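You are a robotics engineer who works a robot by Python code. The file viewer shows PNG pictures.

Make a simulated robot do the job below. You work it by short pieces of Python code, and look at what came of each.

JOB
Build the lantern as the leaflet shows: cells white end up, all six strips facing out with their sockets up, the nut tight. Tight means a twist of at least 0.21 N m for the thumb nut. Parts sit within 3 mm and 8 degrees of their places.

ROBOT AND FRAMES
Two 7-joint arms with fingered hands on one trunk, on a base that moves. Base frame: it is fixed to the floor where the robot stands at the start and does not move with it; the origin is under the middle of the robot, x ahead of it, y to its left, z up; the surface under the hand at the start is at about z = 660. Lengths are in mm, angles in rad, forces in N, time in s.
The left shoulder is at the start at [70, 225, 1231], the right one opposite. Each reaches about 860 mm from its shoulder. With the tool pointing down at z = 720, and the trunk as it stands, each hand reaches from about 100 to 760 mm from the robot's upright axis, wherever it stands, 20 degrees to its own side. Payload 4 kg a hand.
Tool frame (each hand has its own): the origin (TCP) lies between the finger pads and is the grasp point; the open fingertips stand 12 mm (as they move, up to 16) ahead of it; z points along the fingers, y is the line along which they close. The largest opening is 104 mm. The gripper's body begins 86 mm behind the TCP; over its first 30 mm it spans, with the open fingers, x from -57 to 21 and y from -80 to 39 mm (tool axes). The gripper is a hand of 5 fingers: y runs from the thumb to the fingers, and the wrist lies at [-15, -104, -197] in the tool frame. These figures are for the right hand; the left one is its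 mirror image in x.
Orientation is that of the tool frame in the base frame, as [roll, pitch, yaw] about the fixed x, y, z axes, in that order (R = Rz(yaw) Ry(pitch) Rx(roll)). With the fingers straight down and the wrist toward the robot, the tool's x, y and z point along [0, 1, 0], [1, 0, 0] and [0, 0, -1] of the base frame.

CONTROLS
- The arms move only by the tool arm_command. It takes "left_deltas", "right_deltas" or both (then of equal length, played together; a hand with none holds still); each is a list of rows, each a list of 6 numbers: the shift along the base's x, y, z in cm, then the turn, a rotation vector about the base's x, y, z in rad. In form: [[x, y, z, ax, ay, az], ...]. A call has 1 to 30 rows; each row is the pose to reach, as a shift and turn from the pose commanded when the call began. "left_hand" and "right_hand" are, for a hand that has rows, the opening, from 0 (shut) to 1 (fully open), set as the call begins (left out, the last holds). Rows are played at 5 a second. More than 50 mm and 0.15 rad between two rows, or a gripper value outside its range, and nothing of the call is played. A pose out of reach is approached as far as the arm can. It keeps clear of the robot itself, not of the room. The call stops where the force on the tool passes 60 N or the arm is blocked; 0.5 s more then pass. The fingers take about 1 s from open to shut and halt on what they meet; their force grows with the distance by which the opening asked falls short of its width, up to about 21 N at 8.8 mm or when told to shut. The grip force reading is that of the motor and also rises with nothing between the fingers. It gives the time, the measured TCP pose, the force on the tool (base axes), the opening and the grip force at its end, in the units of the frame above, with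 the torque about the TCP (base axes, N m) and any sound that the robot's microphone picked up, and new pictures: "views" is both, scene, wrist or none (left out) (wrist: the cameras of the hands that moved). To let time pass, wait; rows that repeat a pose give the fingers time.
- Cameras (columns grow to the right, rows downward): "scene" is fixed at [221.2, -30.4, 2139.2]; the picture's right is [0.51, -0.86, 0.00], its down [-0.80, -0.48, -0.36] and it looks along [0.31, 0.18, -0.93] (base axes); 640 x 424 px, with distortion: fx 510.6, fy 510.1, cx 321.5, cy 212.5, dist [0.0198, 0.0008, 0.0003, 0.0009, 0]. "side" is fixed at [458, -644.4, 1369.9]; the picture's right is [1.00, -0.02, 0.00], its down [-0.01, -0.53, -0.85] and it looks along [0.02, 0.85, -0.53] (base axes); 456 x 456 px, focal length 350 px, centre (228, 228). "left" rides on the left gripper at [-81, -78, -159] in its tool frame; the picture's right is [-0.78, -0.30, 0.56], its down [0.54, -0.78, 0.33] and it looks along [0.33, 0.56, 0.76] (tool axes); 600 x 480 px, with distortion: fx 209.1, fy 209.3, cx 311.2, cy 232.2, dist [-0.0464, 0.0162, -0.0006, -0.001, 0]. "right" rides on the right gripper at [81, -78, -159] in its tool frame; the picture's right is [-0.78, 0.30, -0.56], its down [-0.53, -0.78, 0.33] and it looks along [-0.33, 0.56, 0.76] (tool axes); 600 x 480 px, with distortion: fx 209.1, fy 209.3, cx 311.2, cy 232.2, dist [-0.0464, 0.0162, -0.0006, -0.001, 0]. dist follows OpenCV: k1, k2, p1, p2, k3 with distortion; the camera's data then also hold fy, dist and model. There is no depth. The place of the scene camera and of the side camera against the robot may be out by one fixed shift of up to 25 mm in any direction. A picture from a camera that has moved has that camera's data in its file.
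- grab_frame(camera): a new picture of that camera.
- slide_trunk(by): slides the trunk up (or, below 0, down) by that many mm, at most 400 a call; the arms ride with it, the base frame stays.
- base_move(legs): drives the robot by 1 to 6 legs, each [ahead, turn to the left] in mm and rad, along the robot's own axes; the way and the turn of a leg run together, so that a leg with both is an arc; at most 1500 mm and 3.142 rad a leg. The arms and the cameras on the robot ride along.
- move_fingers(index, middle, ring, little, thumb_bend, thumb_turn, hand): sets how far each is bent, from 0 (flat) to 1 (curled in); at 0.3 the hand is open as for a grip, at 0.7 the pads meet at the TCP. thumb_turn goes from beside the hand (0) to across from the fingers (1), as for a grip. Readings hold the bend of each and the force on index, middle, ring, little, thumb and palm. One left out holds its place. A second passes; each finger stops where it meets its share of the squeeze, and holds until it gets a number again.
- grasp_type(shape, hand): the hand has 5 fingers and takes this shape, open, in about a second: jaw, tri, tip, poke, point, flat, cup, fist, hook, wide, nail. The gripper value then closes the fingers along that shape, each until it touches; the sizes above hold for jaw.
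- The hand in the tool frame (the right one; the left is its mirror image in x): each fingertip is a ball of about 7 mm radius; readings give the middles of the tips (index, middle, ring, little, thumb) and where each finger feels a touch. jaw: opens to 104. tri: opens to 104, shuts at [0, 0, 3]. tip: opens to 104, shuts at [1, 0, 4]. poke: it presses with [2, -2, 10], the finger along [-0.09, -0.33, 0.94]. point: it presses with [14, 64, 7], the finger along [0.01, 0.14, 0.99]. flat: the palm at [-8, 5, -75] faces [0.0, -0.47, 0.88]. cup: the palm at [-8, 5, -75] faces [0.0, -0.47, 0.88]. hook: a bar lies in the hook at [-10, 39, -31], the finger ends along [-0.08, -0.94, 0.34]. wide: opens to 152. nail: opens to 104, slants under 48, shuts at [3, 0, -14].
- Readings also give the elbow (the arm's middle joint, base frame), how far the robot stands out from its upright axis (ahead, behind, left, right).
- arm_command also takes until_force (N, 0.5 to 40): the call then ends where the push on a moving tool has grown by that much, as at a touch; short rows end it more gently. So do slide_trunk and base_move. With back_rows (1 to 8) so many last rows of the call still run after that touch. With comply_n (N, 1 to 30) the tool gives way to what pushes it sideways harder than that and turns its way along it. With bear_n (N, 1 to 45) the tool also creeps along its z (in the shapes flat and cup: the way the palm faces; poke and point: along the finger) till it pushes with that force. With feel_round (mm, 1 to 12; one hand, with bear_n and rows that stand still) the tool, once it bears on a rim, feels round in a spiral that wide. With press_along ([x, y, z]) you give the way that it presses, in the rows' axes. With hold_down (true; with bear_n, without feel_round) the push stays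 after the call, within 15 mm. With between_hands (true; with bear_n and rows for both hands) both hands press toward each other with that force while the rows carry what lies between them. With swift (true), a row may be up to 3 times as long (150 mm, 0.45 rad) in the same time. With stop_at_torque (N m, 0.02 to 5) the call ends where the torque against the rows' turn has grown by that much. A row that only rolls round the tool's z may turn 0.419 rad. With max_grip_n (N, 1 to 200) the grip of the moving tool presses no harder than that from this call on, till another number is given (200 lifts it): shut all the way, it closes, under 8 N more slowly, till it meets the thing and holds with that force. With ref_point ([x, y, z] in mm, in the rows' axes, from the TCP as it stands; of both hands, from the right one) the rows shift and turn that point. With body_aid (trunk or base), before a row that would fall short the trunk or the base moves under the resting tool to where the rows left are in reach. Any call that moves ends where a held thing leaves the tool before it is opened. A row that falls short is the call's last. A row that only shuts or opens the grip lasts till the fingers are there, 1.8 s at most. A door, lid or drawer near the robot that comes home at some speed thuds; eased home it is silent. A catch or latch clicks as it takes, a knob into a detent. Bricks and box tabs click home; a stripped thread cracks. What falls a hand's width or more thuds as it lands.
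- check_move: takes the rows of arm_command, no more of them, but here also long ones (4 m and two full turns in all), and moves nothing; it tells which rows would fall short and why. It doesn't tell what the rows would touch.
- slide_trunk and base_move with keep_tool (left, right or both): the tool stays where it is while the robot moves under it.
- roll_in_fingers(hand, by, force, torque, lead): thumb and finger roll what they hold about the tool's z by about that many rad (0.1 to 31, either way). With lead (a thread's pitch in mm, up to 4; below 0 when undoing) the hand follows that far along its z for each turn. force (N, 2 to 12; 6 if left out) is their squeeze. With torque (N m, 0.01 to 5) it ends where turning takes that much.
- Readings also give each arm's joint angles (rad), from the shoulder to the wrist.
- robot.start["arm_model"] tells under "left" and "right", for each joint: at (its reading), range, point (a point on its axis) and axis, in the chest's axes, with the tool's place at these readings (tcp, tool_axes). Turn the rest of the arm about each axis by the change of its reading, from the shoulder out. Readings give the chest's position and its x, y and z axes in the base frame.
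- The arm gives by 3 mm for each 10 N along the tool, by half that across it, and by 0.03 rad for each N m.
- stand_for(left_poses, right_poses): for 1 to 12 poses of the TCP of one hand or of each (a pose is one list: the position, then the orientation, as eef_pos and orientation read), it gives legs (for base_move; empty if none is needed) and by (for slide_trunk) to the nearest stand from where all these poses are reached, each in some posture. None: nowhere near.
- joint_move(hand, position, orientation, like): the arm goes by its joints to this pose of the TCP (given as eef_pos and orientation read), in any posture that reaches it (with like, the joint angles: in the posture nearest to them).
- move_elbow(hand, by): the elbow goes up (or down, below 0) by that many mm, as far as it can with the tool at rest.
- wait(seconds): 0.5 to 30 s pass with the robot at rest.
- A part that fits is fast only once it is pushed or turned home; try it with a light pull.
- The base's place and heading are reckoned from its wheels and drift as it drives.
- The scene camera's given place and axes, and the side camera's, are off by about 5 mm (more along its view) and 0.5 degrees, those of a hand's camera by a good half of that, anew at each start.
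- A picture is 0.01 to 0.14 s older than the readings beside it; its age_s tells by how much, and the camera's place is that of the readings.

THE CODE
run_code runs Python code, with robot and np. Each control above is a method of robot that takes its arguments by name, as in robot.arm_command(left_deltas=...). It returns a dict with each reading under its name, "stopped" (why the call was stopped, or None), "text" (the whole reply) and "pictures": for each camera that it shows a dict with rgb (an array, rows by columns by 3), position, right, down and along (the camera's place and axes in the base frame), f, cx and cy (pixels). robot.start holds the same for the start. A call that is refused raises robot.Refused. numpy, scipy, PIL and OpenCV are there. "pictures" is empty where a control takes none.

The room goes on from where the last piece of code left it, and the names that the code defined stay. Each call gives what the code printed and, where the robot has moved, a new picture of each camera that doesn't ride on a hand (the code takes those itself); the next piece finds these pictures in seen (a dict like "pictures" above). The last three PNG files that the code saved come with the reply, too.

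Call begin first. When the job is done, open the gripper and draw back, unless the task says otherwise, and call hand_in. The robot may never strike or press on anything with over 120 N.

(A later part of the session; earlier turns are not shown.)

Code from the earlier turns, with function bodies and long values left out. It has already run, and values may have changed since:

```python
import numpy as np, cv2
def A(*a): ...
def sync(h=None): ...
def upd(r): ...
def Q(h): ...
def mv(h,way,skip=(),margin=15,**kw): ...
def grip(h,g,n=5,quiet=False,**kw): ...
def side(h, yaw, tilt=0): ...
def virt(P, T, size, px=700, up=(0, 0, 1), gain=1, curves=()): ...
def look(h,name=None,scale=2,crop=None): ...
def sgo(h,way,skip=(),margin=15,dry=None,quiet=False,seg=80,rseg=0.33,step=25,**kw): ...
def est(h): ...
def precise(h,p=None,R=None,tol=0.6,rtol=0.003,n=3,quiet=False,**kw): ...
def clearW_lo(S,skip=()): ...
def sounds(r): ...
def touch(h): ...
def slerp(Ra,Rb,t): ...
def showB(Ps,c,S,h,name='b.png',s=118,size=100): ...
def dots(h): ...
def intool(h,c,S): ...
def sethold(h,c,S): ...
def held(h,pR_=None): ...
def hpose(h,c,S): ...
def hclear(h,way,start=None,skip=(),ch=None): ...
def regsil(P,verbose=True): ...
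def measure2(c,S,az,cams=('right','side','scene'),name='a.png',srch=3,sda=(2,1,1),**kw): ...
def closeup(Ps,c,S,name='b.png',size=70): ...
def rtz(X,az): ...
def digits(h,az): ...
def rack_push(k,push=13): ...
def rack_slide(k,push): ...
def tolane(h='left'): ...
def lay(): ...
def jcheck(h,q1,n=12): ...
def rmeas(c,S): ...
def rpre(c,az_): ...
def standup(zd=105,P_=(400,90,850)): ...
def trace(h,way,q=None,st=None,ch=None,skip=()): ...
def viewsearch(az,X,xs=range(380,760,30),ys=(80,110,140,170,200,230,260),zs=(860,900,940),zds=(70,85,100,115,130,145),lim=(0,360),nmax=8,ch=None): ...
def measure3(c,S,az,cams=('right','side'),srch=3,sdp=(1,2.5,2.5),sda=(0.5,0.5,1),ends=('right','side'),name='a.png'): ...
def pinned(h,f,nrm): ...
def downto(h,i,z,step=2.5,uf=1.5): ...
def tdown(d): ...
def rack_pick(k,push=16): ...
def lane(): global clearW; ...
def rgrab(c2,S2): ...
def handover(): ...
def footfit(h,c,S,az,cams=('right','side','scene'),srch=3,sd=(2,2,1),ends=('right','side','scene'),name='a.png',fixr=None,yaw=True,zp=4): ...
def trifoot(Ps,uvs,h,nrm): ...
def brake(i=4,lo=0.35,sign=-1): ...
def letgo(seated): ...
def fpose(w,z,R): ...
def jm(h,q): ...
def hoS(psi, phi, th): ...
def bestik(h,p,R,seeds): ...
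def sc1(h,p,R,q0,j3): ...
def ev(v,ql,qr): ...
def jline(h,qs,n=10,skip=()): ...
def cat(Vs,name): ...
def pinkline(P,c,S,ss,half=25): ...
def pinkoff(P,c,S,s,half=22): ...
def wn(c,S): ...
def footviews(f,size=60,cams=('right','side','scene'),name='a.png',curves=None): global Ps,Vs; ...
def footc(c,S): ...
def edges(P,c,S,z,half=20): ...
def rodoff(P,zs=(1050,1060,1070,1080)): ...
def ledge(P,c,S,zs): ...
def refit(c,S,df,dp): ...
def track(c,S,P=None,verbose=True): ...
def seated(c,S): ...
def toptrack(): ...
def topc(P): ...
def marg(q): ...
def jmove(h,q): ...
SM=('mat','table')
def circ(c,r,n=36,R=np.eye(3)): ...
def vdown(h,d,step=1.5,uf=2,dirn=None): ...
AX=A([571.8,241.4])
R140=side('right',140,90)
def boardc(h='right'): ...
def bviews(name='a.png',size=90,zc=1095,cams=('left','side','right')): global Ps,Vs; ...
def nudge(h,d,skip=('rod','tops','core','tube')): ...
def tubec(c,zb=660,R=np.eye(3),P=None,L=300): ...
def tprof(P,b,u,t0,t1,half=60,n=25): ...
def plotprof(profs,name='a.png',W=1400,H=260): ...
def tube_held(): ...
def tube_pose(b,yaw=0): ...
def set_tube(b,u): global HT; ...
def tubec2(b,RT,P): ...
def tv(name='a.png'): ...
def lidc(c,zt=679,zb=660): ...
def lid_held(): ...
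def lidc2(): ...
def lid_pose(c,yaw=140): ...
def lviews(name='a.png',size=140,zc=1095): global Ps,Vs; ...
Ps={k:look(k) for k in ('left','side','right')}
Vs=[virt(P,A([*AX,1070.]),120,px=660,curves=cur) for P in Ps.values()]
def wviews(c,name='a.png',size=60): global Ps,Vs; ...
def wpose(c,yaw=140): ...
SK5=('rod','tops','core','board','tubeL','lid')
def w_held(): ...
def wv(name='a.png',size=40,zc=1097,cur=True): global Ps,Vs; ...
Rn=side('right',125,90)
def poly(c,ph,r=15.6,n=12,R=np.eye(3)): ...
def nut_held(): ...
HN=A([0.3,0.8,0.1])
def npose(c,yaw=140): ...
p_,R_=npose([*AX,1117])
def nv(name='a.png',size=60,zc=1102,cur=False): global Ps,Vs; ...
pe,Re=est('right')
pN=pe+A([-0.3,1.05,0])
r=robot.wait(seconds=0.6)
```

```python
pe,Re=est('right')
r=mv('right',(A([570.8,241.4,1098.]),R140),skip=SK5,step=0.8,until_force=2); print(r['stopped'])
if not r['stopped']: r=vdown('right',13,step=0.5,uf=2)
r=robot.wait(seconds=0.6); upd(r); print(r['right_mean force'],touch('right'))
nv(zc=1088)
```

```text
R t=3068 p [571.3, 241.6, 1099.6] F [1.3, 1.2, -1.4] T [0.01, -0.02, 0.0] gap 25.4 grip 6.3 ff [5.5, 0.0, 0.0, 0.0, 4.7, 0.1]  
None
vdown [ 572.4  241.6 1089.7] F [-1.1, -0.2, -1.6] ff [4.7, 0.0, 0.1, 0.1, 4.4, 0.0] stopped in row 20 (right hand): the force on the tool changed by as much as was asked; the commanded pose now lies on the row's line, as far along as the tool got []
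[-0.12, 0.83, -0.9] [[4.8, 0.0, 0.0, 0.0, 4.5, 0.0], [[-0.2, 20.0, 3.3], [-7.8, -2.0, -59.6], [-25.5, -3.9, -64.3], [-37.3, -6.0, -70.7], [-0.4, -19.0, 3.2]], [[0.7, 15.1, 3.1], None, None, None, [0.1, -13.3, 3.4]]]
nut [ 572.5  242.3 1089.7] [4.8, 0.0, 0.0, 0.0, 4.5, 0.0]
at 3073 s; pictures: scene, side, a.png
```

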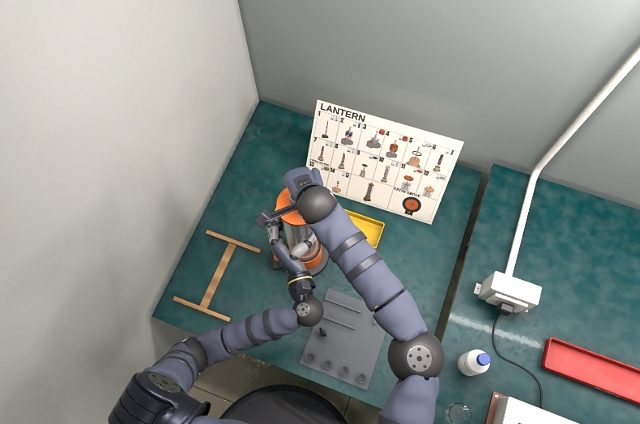

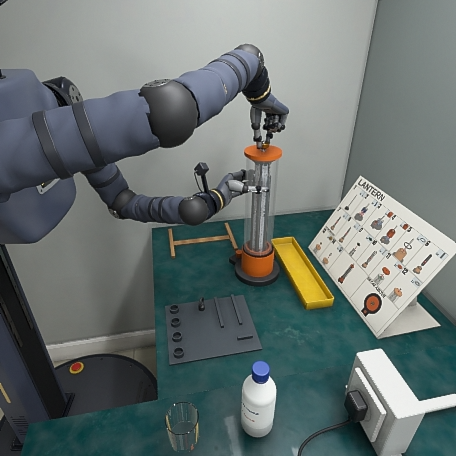

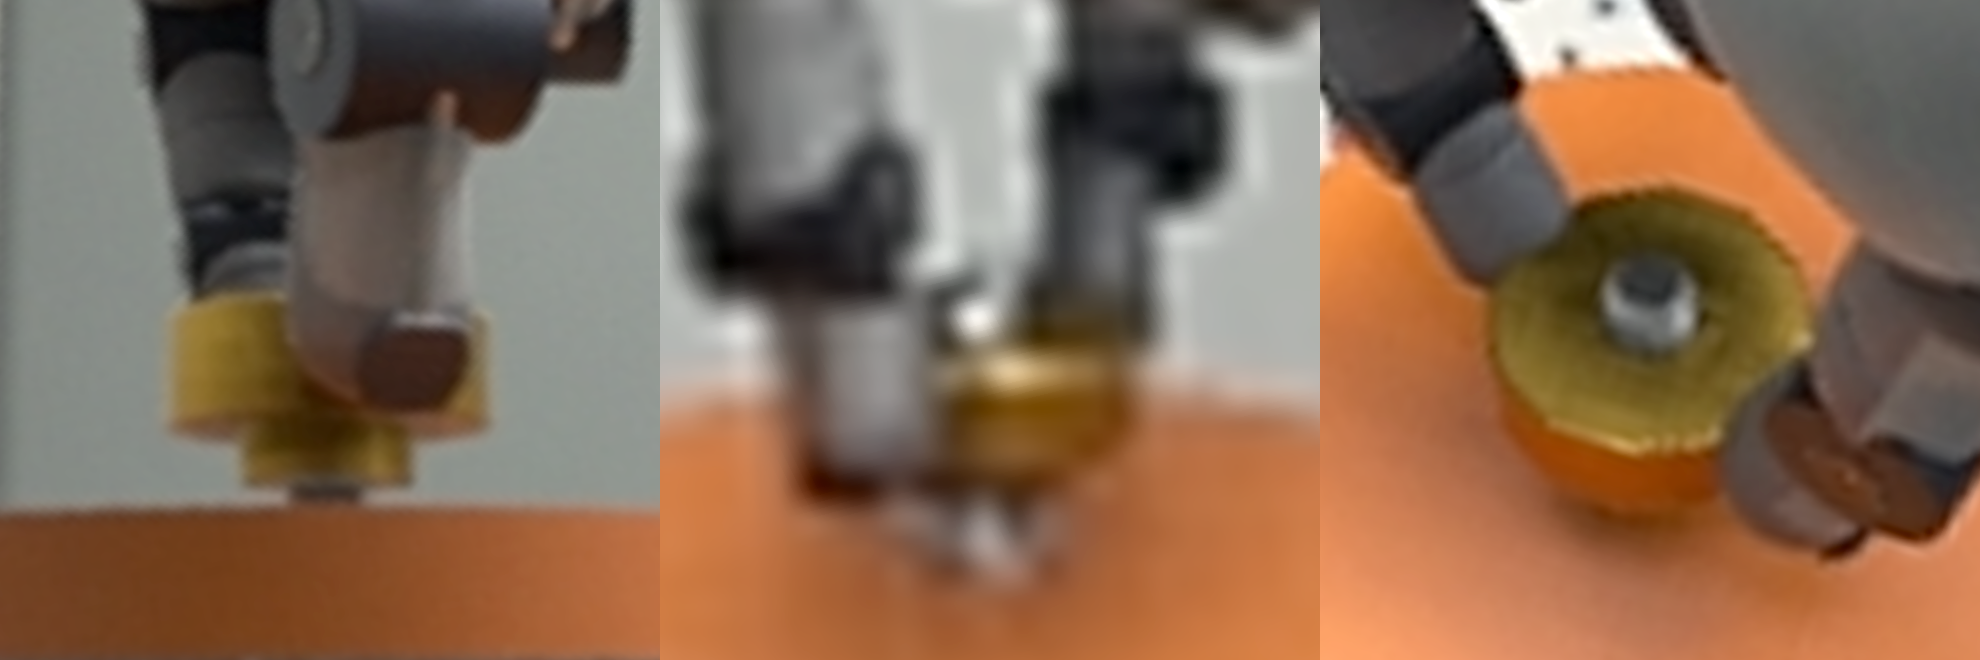

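```python
precise('right',A([571.2,241.2,1089.7]),R140,skip=SK5,tol=0.4)
r=robot.wait(seconds=0.6); upd(r); print(r['right_mean force'])
r=vdown('right',5,step=0.4,uf=3)
r=robot.wait(seconds=0.6); upd(r); print(r['right_mean force'],r['right_wrist_torque'],touch('right'))
nv(zc=1084)
```

```text
precise right 2 [ 571.2  241.2 1089.7] err [-0.09  0.11 -0.14] [-0.13 -0.04 -0.15]
[-0.06, -0.09, 1.96]
vdown [ 571.4  240.8 1089.3] F [0.2, -0.5, 2.5] ff [5.4, 0.0, 0.0, 0.0, 5.2, 0.0] stopped in row 10 (right hand): the force on the tool changed by as much as was asked; the commanded pose now lies on the row's line, as far along as the tool got []
[0.47, 0.06, 2.06] [0.02, 0.03, -0.02] [[5.5, 0.1, 0.0, 0.0, 5.0, 0.1], [[-0.4, 19.0, 2.4], [-7.8, -2.0, -59.6], [-25.5, -3.9, -64.3], [-37.3, -6.0, -70.7], [-0.8, -18.4, 2.7]], [[-0.3, 15.7, 3.1], None, None, None, [0.0, -13.1, 3.5]]]
nut [ 571.6  241.6 1089.1] [5.5, 0.1, 0.0, 0.0, 5.0, 0.1]
at 3079 s; pictures: scene, side, a.png
```

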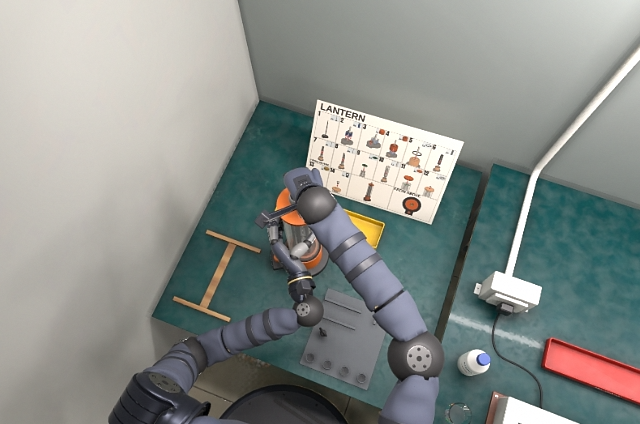

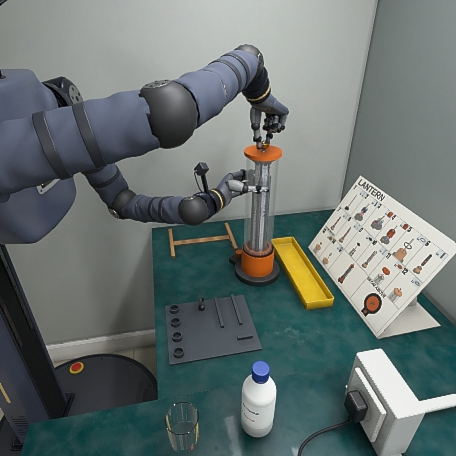

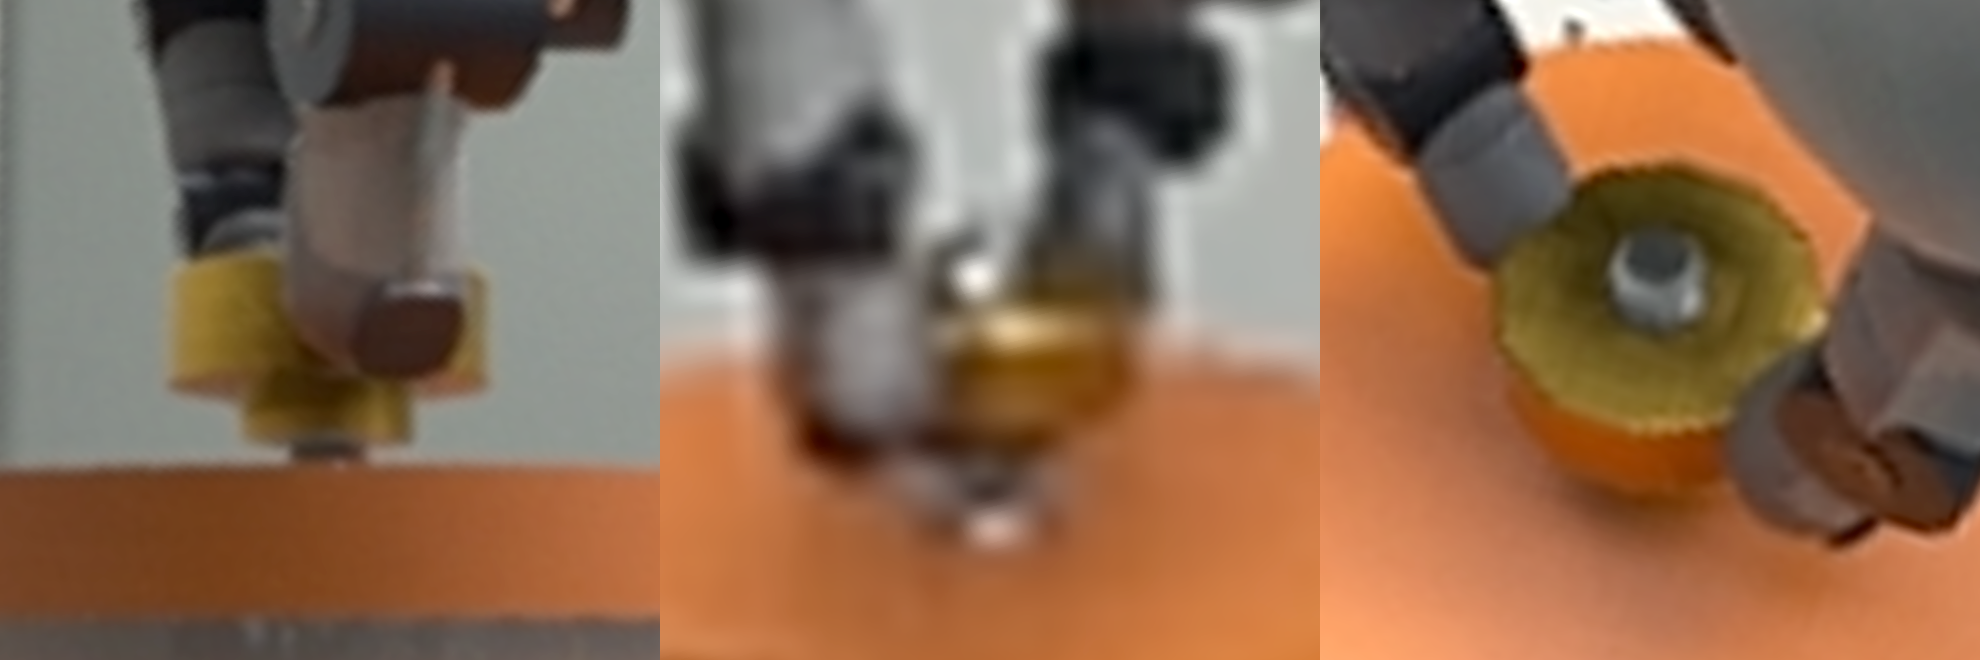

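```python
r=grip('left',0.0,max_grip_n=8)
V_a=Vs[0]
r=robot.roll_in_fingers(hand='right',by=6.3,force=6,torque=0.12,lead=1.25); upd(r); sync('right')
print([l for l in r['text'].split('\n') if not l.startswith(('left_','right_'))]); print(r['stopped'],r['right_eef_pos'],touch('right'))
nv(zc=1084)
```

```text
L t=3081 p [567.7, 245.4, 978.1] F [0.3, 0.4, -1.1] T [0.03, 0.05, 0.04] gap 78.8 grip 8.4 ff [3.5, 2.5, 1.4, 1.2, 8.2, 0.0]  
['clock: 3101.2', 'trunk travel left (down, up): [-686.0, 254.0]', 'robot x, y, heading: [0.1, -0.2, -0.0]', 'stands out: [633.0, 270.0, 374.0, 308.0]', 'chest position: [0.7, 0.3, 1191.2]', 'chest axes: [[1.0, 0.0, -0.0001], [0.0, 1.0, -0.0002], [0.0001, 0.0002, 1.0]]', 'stops so far: 2', 'fingers rolled: 6.318', 'strokes: 10']
None [570.7, 241.4, 1088.6] [[0.1, 0.0, 0.1, 0.1, 0.1, 0.1], [[7.2, 22.9, 3.5], [-8.1, -3.0, -50.7], [-25.0, -6.3, -58.3], [-35.9, -7.3, -64.2], [-6.0, -21.0, 3.5]], [[0.1, 15.9, 2.6], None, None, None, [-0.7, -12.9, 2.8]]]
nut [ 571.4  242.3 1088. ] [0.1, 0.0, 0.1, 0.1, 0.1, 0.1]
at 3101 s; pictures: scene, side, a.png
```

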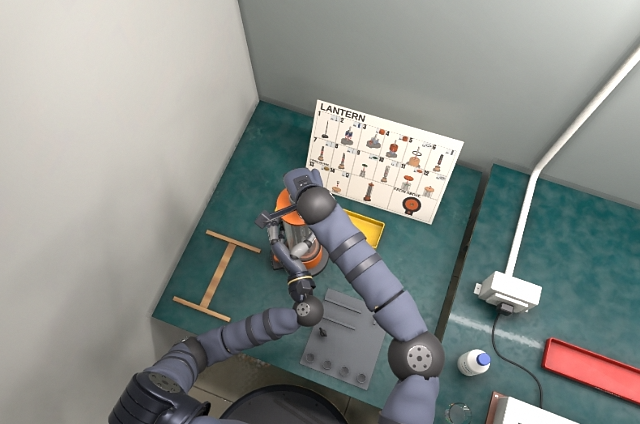

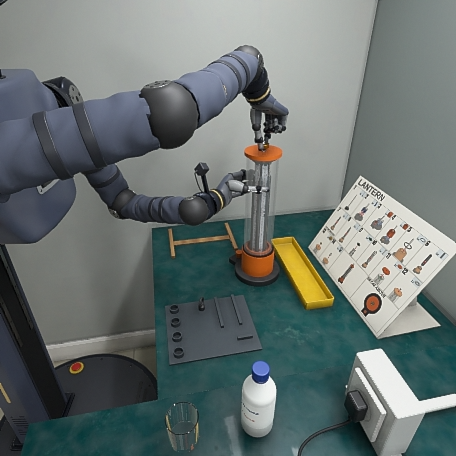

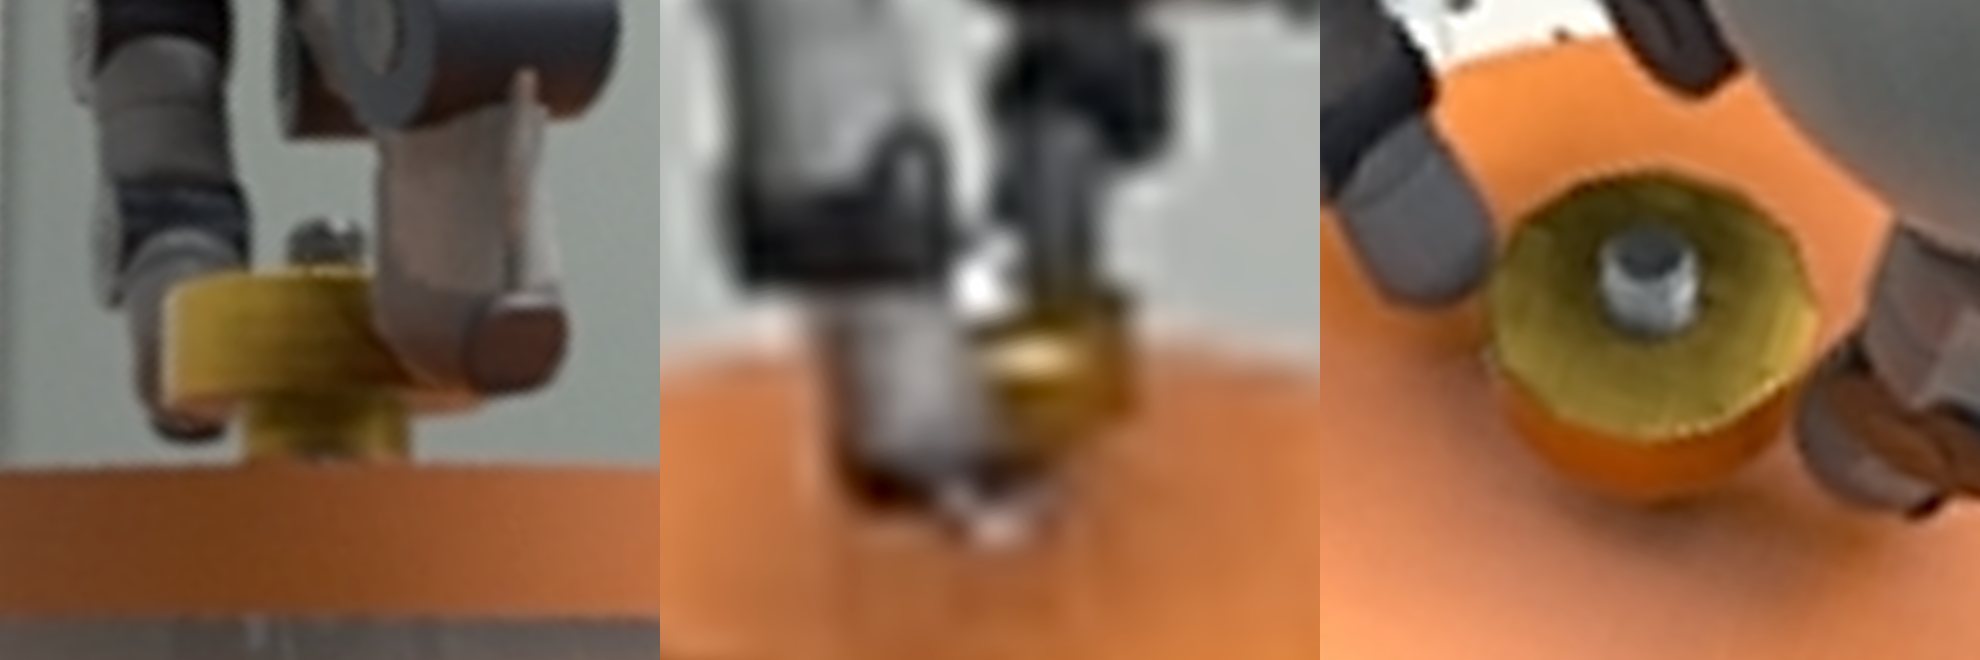

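```python
import inspect
r=robot.wait(seconds=0.5)
print(r['text'])
```

```text
(name='a.png', size=60, zc=1102, cur=False)
clock: 3101.7
left_eef_pos: [568.4, 245.5, 977.9]
left_orientation: [1.544, 1.559, 1.719]
left_ft_force: [-0.2, -0.1, 0.6]
left_mean force: [0.0, -0.03, 0.67]
left_wrist_torque: [-0.02, 0.02, -0.01]
left_finger_gap: 78.8
left_finger_force: 7.9
left_shape: jaw
left_bend: [0.42, 0.42, 0.41, 0.45, 0.38, 0.99]
left_finger forces: [3.8, 3.1, 1.0, 0.4, 8.0, 0.0]
left_fingertips: [[-6.5, 43.8, 3.9], [10.2, 43.8, 3.8], [27.0, 44.7, 0.7], [41.3, 40.6, -12.6], [0.2, -50.4, 3.5]]
left_touch: [[-7.3, 38.7, 1.5], [9.9, 38.2, 2.8], [26.4, 39.2, 0.0], [42.8, 35.6, -9.6], [-0.3, -46.7, 4.0]]
left_joint angles: [0.243, 0.271, -0.646, 1.873, -1.19, -1.548, 2.815]
left_elbow: [164.4, 302.1, 882.6]
right_eef_pos: [570.6, 241.4, 1088.6]
right_orientation: [-3.141, 0.0, 2.441]
right_ft_force: [0.3, 0.1, -0.4]
right_mean force: [-0.05, -0.35, 0.22]
right_wrist_torque: [-0.04, -0.01, -0.01]
right_finger_gap: 31.7
right_finger_force: 0.2
right_shape: tip
right_bend: [0.56, 0.93, 0.95, 0.96, 0.58, 1.0]
right_finger forces: [0.0, 0.0, 0.0, 0.0, 0.0, 0.0]
right_fingertips: [[-0.1, 24.0, 4.0], [-8.6, -2.9, -47.3], [-24.6, -6.9, -55.4], [-35.8, -8.6, -61.4], [0.8, -25.6, 3.7]]
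right_joint angles: [1.751, -0.244, -1.522, 0.929, 1.492, -1.068, 0.358]
right_elbow: [378.6, -126.5, 1248.9]
trunk travel left (down, up): [-686.0, 254.0]
robot x, y, heading: [0.1, -0.2, -0.0]
stands out: [633.0, 270.0, 373.0, 308.0]
chest position: [0.7, 0.2, 1191.2]
chest axes: [[1.0, -0.0001, -0.0001], [0.0001, 1.0, -0.0001], [0.0001, 0.0001, 1.0]]
stops so far: 2
at 3102 s; pictures: scene, side
```

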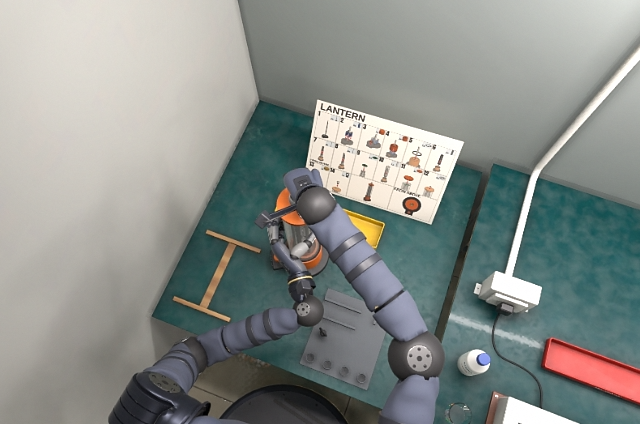

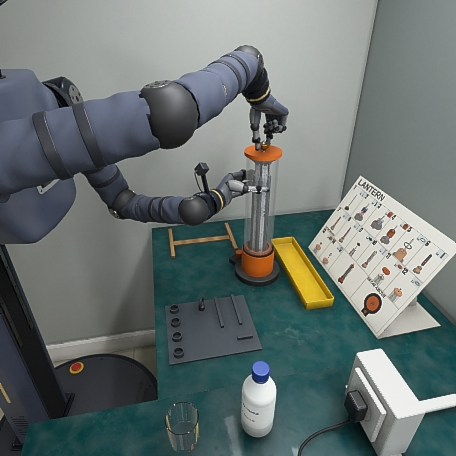

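```python
nv('a.png',size=70,zc=1085)
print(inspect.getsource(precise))
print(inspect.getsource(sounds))
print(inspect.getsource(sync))
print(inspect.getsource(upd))
```

```text
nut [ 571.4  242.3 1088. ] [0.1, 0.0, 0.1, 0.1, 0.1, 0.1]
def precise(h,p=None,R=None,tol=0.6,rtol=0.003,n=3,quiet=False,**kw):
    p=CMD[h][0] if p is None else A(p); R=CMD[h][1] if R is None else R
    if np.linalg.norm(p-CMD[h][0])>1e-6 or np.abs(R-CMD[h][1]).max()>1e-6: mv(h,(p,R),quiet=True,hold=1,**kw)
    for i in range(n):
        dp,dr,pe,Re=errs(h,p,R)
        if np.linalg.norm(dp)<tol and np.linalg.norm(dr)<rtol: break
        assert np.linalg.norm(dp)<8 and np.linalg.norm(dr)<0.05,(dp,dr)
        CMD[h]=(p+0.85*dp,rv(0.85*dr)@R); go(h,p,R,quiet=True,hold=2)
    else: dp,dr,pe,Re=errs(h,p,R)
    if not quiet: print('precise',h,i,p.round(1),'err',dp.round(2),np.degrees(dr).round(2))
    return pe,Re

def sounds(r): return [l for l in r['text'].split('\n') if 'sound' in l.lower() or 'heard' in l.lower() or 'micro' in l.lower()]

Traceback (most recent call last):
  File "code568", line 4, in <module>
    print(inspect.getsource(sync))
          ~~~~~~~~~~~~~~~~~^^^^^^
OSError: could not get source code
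at 3102 s; pictures: a.png
```

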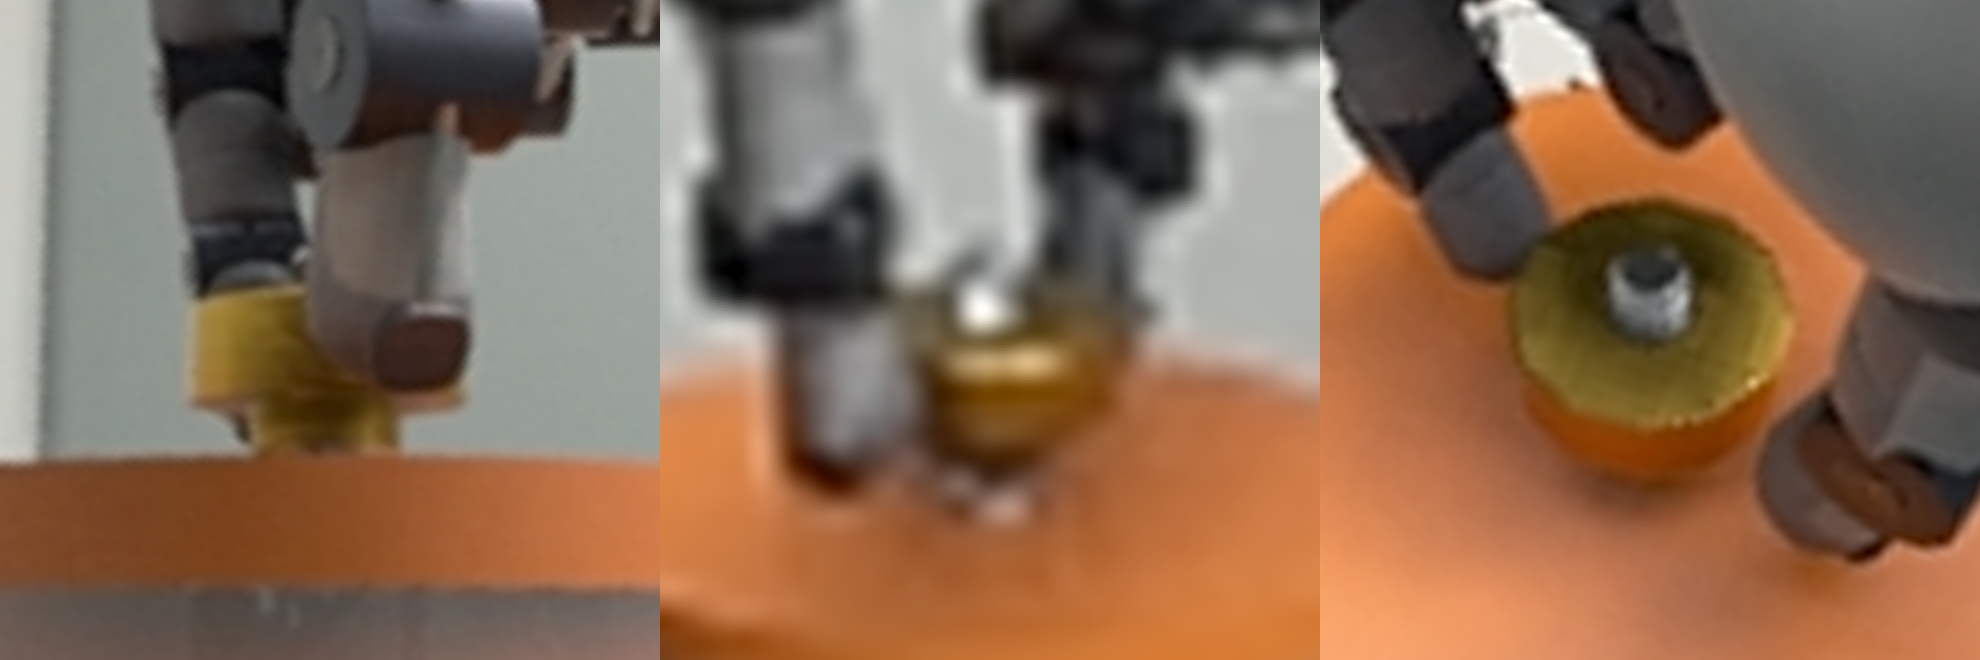

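```python
r=robot.roll_in_fingers(hand='right',by=6.3,force=6,torque=0.12,lead=1.25)
print(r['text'][:2500]); print(r['stopped'])
upd(r); sync('right')
nv('a.png',size=70,zc=1085)
```

```text
clock: 3124.2
left_eef_pos: [568.2, 245.6, 977.9]
left_orientation: [1.547, 1.558, 1.723]
left_ft_force: [1.0, -0.1, 0.0]
left_mean force: [0.04, -0.19, 0.7]
left_wrist_torque: [0.02, 0.07, 0.02]
left_finger_gap: 78.8
left_finger_force: 8.3
left_shape: jaw
left_bend: [0.42, 0.41, 0.41, 0.45, 0.38, 0.99]
left_finger forces: [3.9, 2.9, 0.8, 1.5, 8.7, 0.0]
left_fingertips: [[-6.5, 43.8, 3.9], [10.0, 44.3, 4.1], [27.0, 44.7, 0.7], [41.3, 40.6, -12.6], [0.2, -50.4, 3.5]]
left_touch: [[-5.9, 39.1, 1.9], [9.7, 39.1, 3.4], [27.5, 39.1, 0.7], [41.9, 35.6, -10.3], [-0.5, -46.0, 3.3]]
left_joint angles: [0.243, 0.271, -0.646, 1.873, -1.19, -1.55, 2.815]
left_elbow: [164.4, 302.1, 882.6]
right_eef_pos: [571.0, 241.5, 1086.4]
right_orientation: [-3.141, 0.0, 2.441]
right_ft_force: [0.3, -1.0, -0.4]
right_mean force: [0.16, 0.96, 0.01]
right_wrist_torque: [0.02, -0.01, 0.02]
right_finger_gap: 31.2
right_finger_force: 0.1
right_shape: tip
right_bend: [0.58, 0.96, 0.97, 0.98, 0.6, 1.0]
right_finger forces: [0.0, 0.1, 0.1, 0.1, 0.0, 0.1]
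right_fingertips: [[8.6, 22.9, 4.8], [-7.8, -3.0, -50.6], [-25.1, -6.4, -58.9], [-36.5, -8.5, -64.8], [-6.8, -21.7, 3.1]]
right_joint angles: [1.749, -0.244, -1.522, 0.93, 1.491, -1.066, 0.358]
right_elbow: [379.3, -126.7, 1247.8]
trunk travel left (down, up): [-686.0, 254.0]
robot x, y, heading: [0.1, -0.2, -0.0]
stands out: [633.0, 270.0, 373.0, 308.0]
chest position: [0.7, 0.2, 1191.2]
chest axes: [[1.0, 0.0, -0.0001], [0.0, 1.0, -0.0001], [0.0001, 0.0001, 1.0]]
stops so far: 2
fingers rolled: 6.266
strokes: 10
None
nut [ 571.4  242.  1086.8] [0.0, 0.1, 0.1, 0.1, 0.0, 0.1]
at 3124 s; pictures: scene, side, a.png
```

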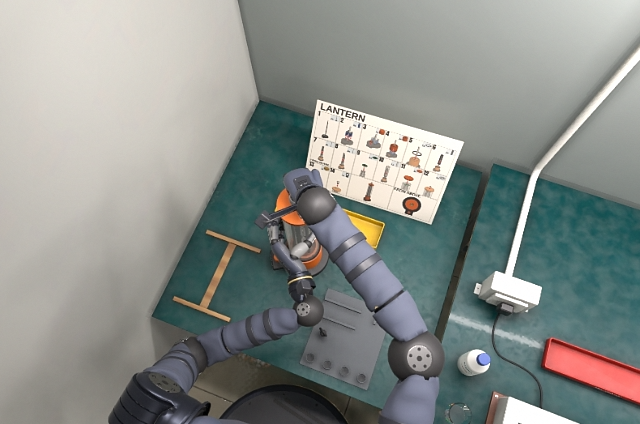

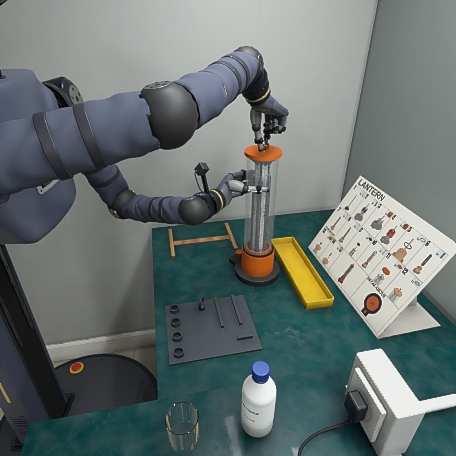

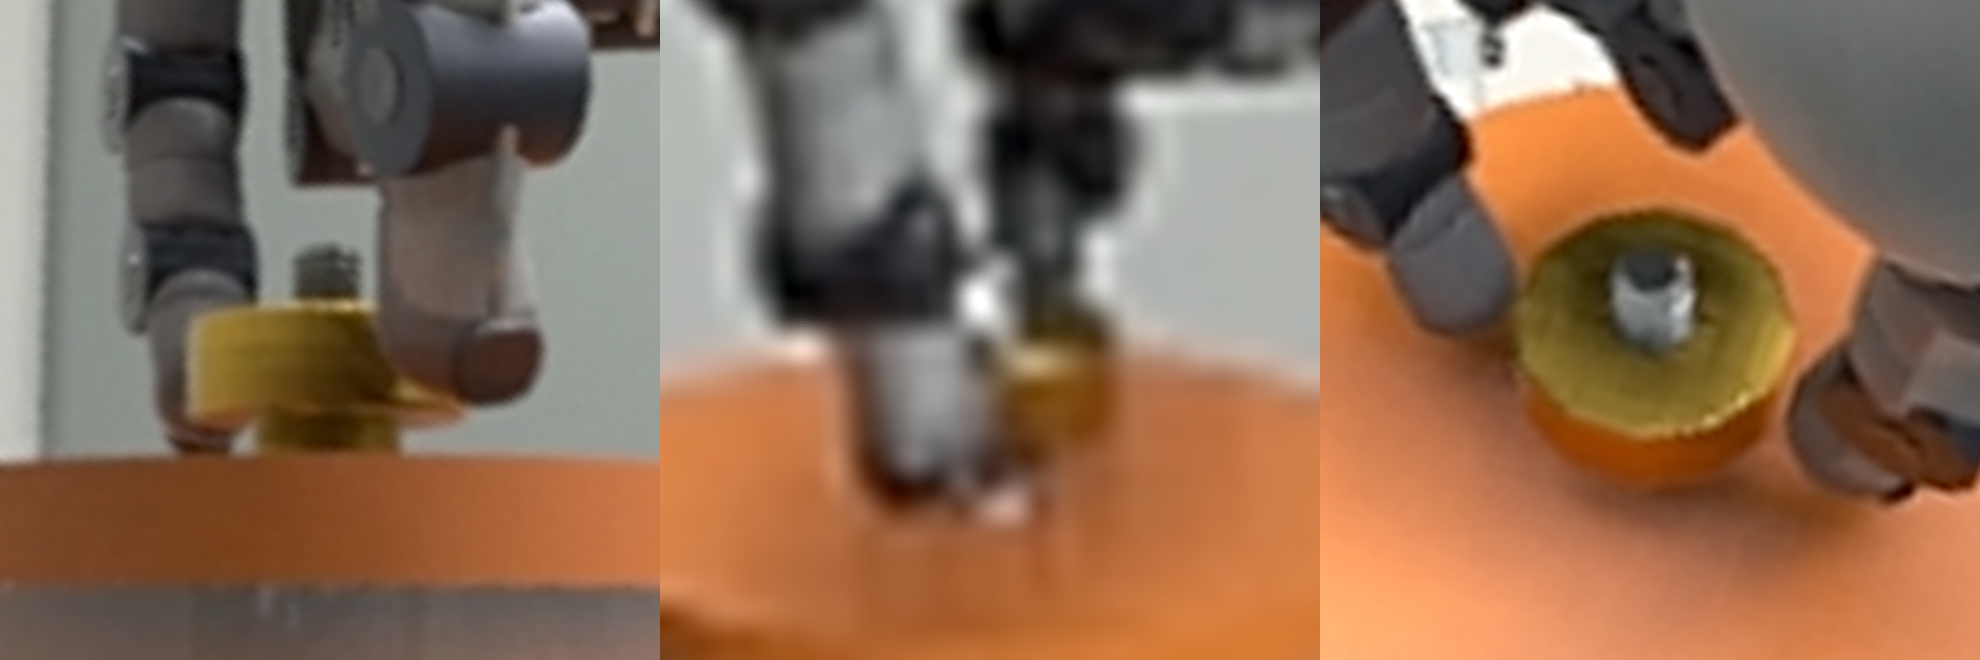

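```python
def rl(by,force=6,torque=0.12,lead=1.25):
    global r
    kw=dict(hand='right',by=by,force=force,torque=torque)
    if lead: kw['lead']=lead
    r=robot.roll_in_fingers(**kw)
    L=r['text'].split('\n')
    keep=('clock','left_eef','left_mean','left_wrist','left_finger forces','right_eef','right_ori','right_mean','right_wrist','right_finger_gap','right_fingertips','right_joint')
    i=[k for k,l in enumerate(L) if l.startswith('stops so far')][0]
    print('\n'.join([l for l in L[:i] if l.startswith(keep) or ':' not in l or 'sound' in l]+L[i:])); print('stopped',r['stopped'])
    upd(r); sync('right')
    return r
precise('right',[571.2,241.2,1087.0],R140,skip=SK5,tol=0.5)
rl(6.3)
nv('a.png',size=70,zc=1085)
```

```text
precise right 2 [ 571.2  241.2 1087. ] err [-0.14 -0.13 -0.19] [0.16 0.07 0.23]
clock: 3158.8
left_eef_pos: [567.9, 244.0, 978.1]
left_wrist_torque: [0.07, -0.01, -0.07]
left_finger forces: [3.8, 2.6, 1.5, 0.7, 8.3, 0.1]
right_eef_pos: [570.2, 240.7, 1085.9]
right_orientation: [3.138, 0.0, 2.438]
right_wrist_torque: [0.04, -0.01, 0.04]
right_finger_gap: 45.7
right_fingertips: [[0.0, 30.1, 4.2], [-9.3, -3.2, -47.2], [-24.9, -6.5, -55.8], [-35.7, -7.9, -62.0], [-0.5, -31.0, 2.7]]
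right_joint angles: [1.735, -0.241, -1.504, 0.935, 1.463, -1.072, 0.367]
stops so far: 2
fingers rolled: 5.969
strokes: 9
stopped: the twist at the wrist rose to the torque asked for
stopped the twist at the wrist rose to the torque asked for
nut [ 571.7  241.8 1085.6] [0.1, 0.1, 0.0, 0.0, 0.0, 0.1]
at 3159 s; pictures: scene, side, a.png
```

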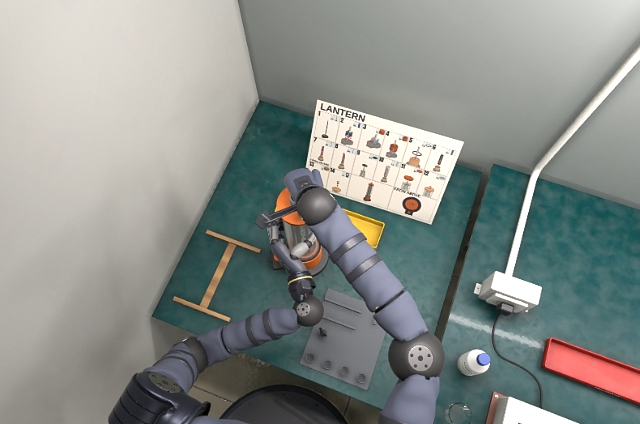

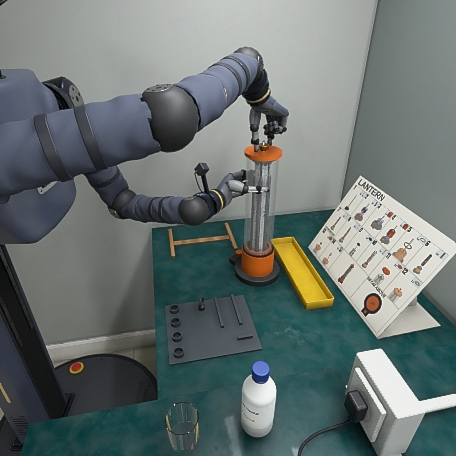

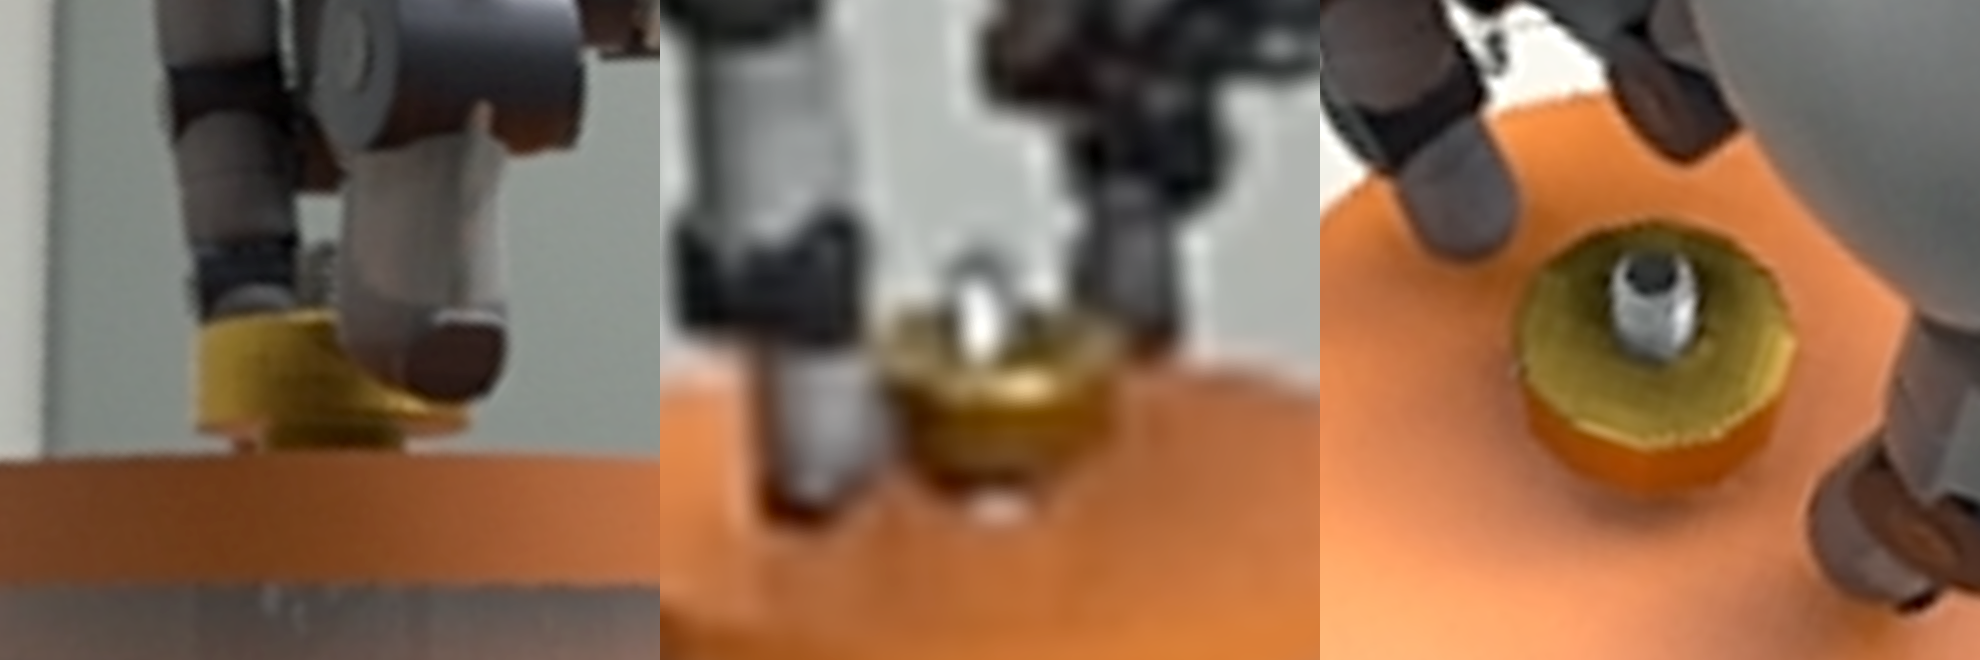

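```python
r=robot.wait(seconds=1.0)
print('\n'.join(r['text'].split('\n')[:28]))
Pl=look('left'); Ps_=look('side'); Pc=look('scene')
Vs=[virt(Pl,A([*AX,1000]),200,px=660,gain=1.2),virt(Ps_,A([*AX,870]),480,px=660,gain=1.2),virt(Pc,A([*AX,700]),260,px=660,gain=1.2)]
cat(Vs,'a.png')
```

```text
clock: 3159.8
left_eef_pos: [567.9, 244.1, 978.1]
left_orientation: [1.547, 1.558, 1.723]
left_ft_force: [0.3, 0.1, 1.2]
left_mean force: [0.57, -0.07, 0.86]
left_wrist_torque: [0.04, 0.0, -0.07]
left_finger_gap: 77.3
left_finger_force: 8.3
left_shape: jaw
left_bend: [0.42, 0.41, 0.41, 0.45, 0.39, 0.99]
left_finger forces: [3.5, 2.8, 1.4, 0.6, 8.5, 0.0]
left_fingertips: [[-6.5, 43.8, 3.9], [10.6, 44.6, 3.8], [27.9, 44.5, 0.0], [42.6, 40.6, -12.3], [0.2, -50.4, 3.5]]
left_touch: [[-5.0, 38.9, 2.3], [10.3, 39.3, 2.5], [28.3, 38.7, -1.2], [43.1, 36.1, -10.0], [0.2, -45.7, 2.7]]
left_joint angles: [0.243, 0.272, -0.646, 1.871, -1.19, -1.548, 2.815]
left_elbow: [164.4, 302.1, 882.6]
right_eef_pos: [570.1, 241.1, 1085.8]
right_orientation: [3.138, 0.001, 2.437]
right_ft_force: [-0.3, -0.2, -0.3]
right_mean force: [-0.16, -0.08, 0.1]
right_wrist_torque: [0.02, 0.03, -0.01]
right_finger_gap: 45.7
right_finger_force: 0.1
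right_shape: tip
right_bend: [0.52, 0.93, 0.95, 0.96, 0.52, 1.0]
right_finger forces: [0.1, 0.1, 0.1, 0.1, 0.1, 0.1]
right_fingertips: [[0.0, 30.1, 4.2], [-9.3, -3.2, -47.2], [-24.9, -6.5, -55.8], [-35.7, -7.9, -62.0], [-0.5, -31.0, 2.7]]
right_joint angles: [1.733, -0.243, -1.504, 0.935, 1.463, -1.072, 0.367]
right_elbow: [381.9, -124.9, 1243.5]
at 3160 s; pictures: scene, side, a.png
```

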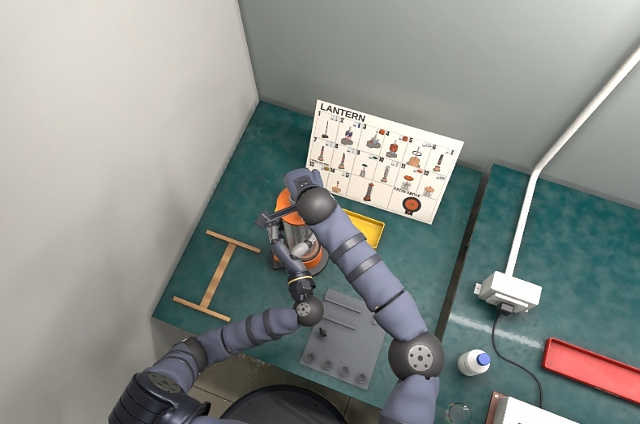

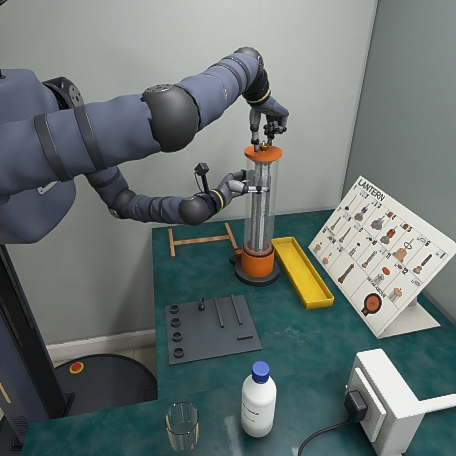

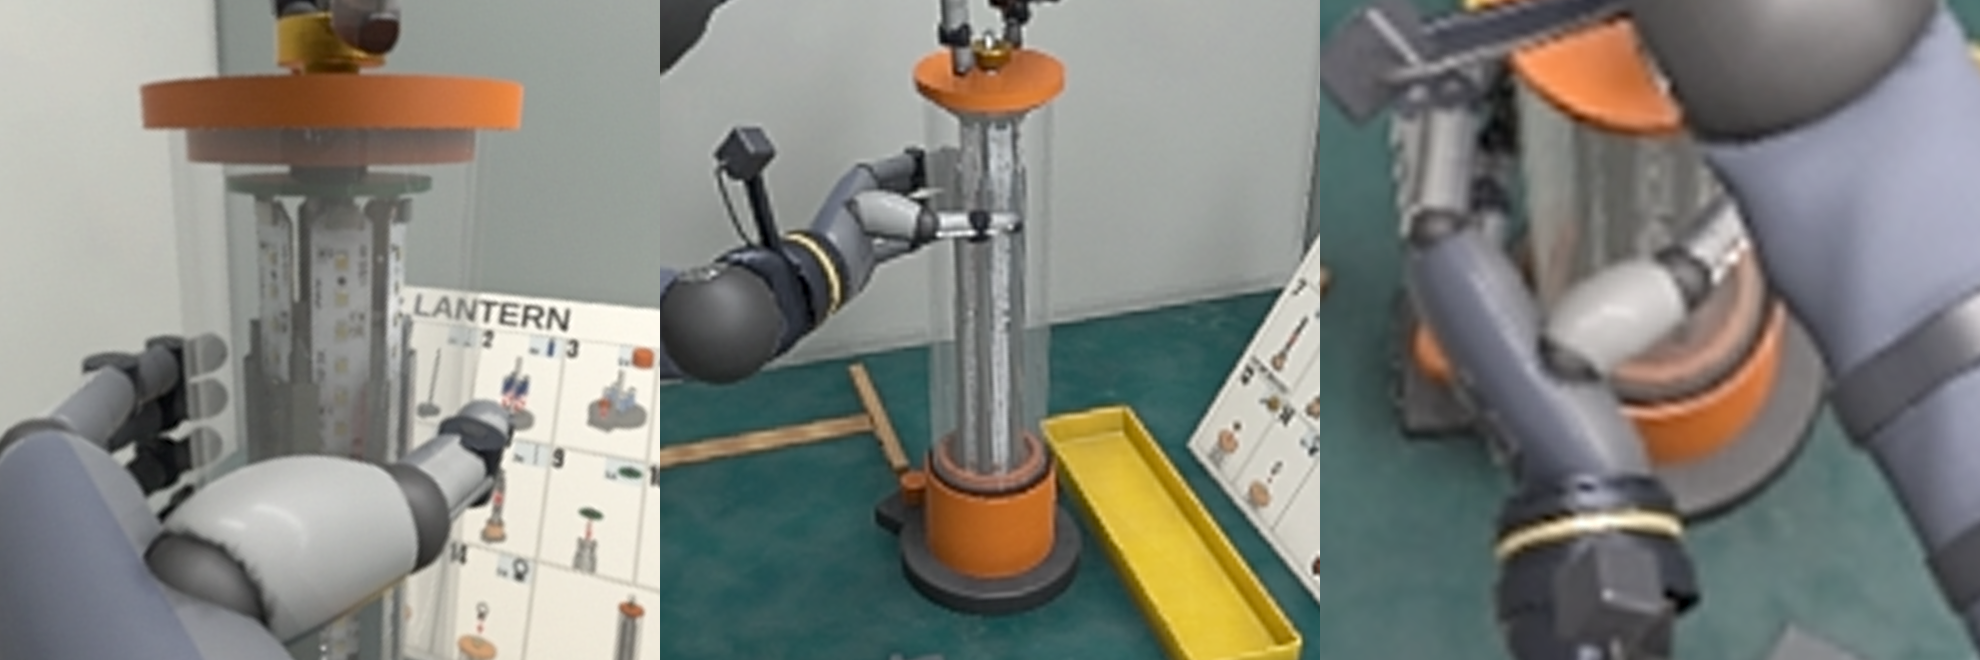

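```python
precise('right',[571.2,241.2,1085.0],R140,skip=SK5,tol=0.5)
rl(3.0,force=10,torque=0.2,lead=1.25)
print(sounds(r))
nv('a.png',size=70,zc=1085)
```

```text
precise right 2 [ 571.2  241.2 1085. ] err [-1.09  0.17 -0.23] [ 0.14 -0.13  0.09]
clock: 3176.8
left_eef_pos: [567.8, 244.0, 978.3]
left_mean force: [-0.26, -0.79, 0.75]
left_wrist_torque: [0.0, 0.03, -0.06]
left_finger forces: [3.7, 3.1, 1.0, 0.0, 8.6, 0.1]
right_eef_pos: [568.9, 241.9, 1084.8]
right_orientation: [3.136, 0.0, 2.444]
right_mean force: [0.18, 1.46, 0.01]
right_wrist_torque: [0.02, 0.01, 0.01]
right_finger_gap: 23.8
right_fingertips: [[0.1, 19.9, 4.0], [-8.7, -4.0, -57.7], [-24.8, -4.2, -65.3], [-36.8, -6.8, -70.2], [0.3, -19.2, 3.2]]
right_joint angles: [1.73, -0.241, -1.497, 0.939, 1.459, -1.075, 0.361]
stops so far: 2
fingers rolled: 1.1
strokes: 2
stopped: the arm has no room for the strokes
stopped the arm has no room for the strokes
[]
nut [ 570.1  242.5 1084.7] [5.6, 0.0, 0.1, 0.0, 4.9, 0.0]
at 3177 s; pictures: scene, side, a.png
```

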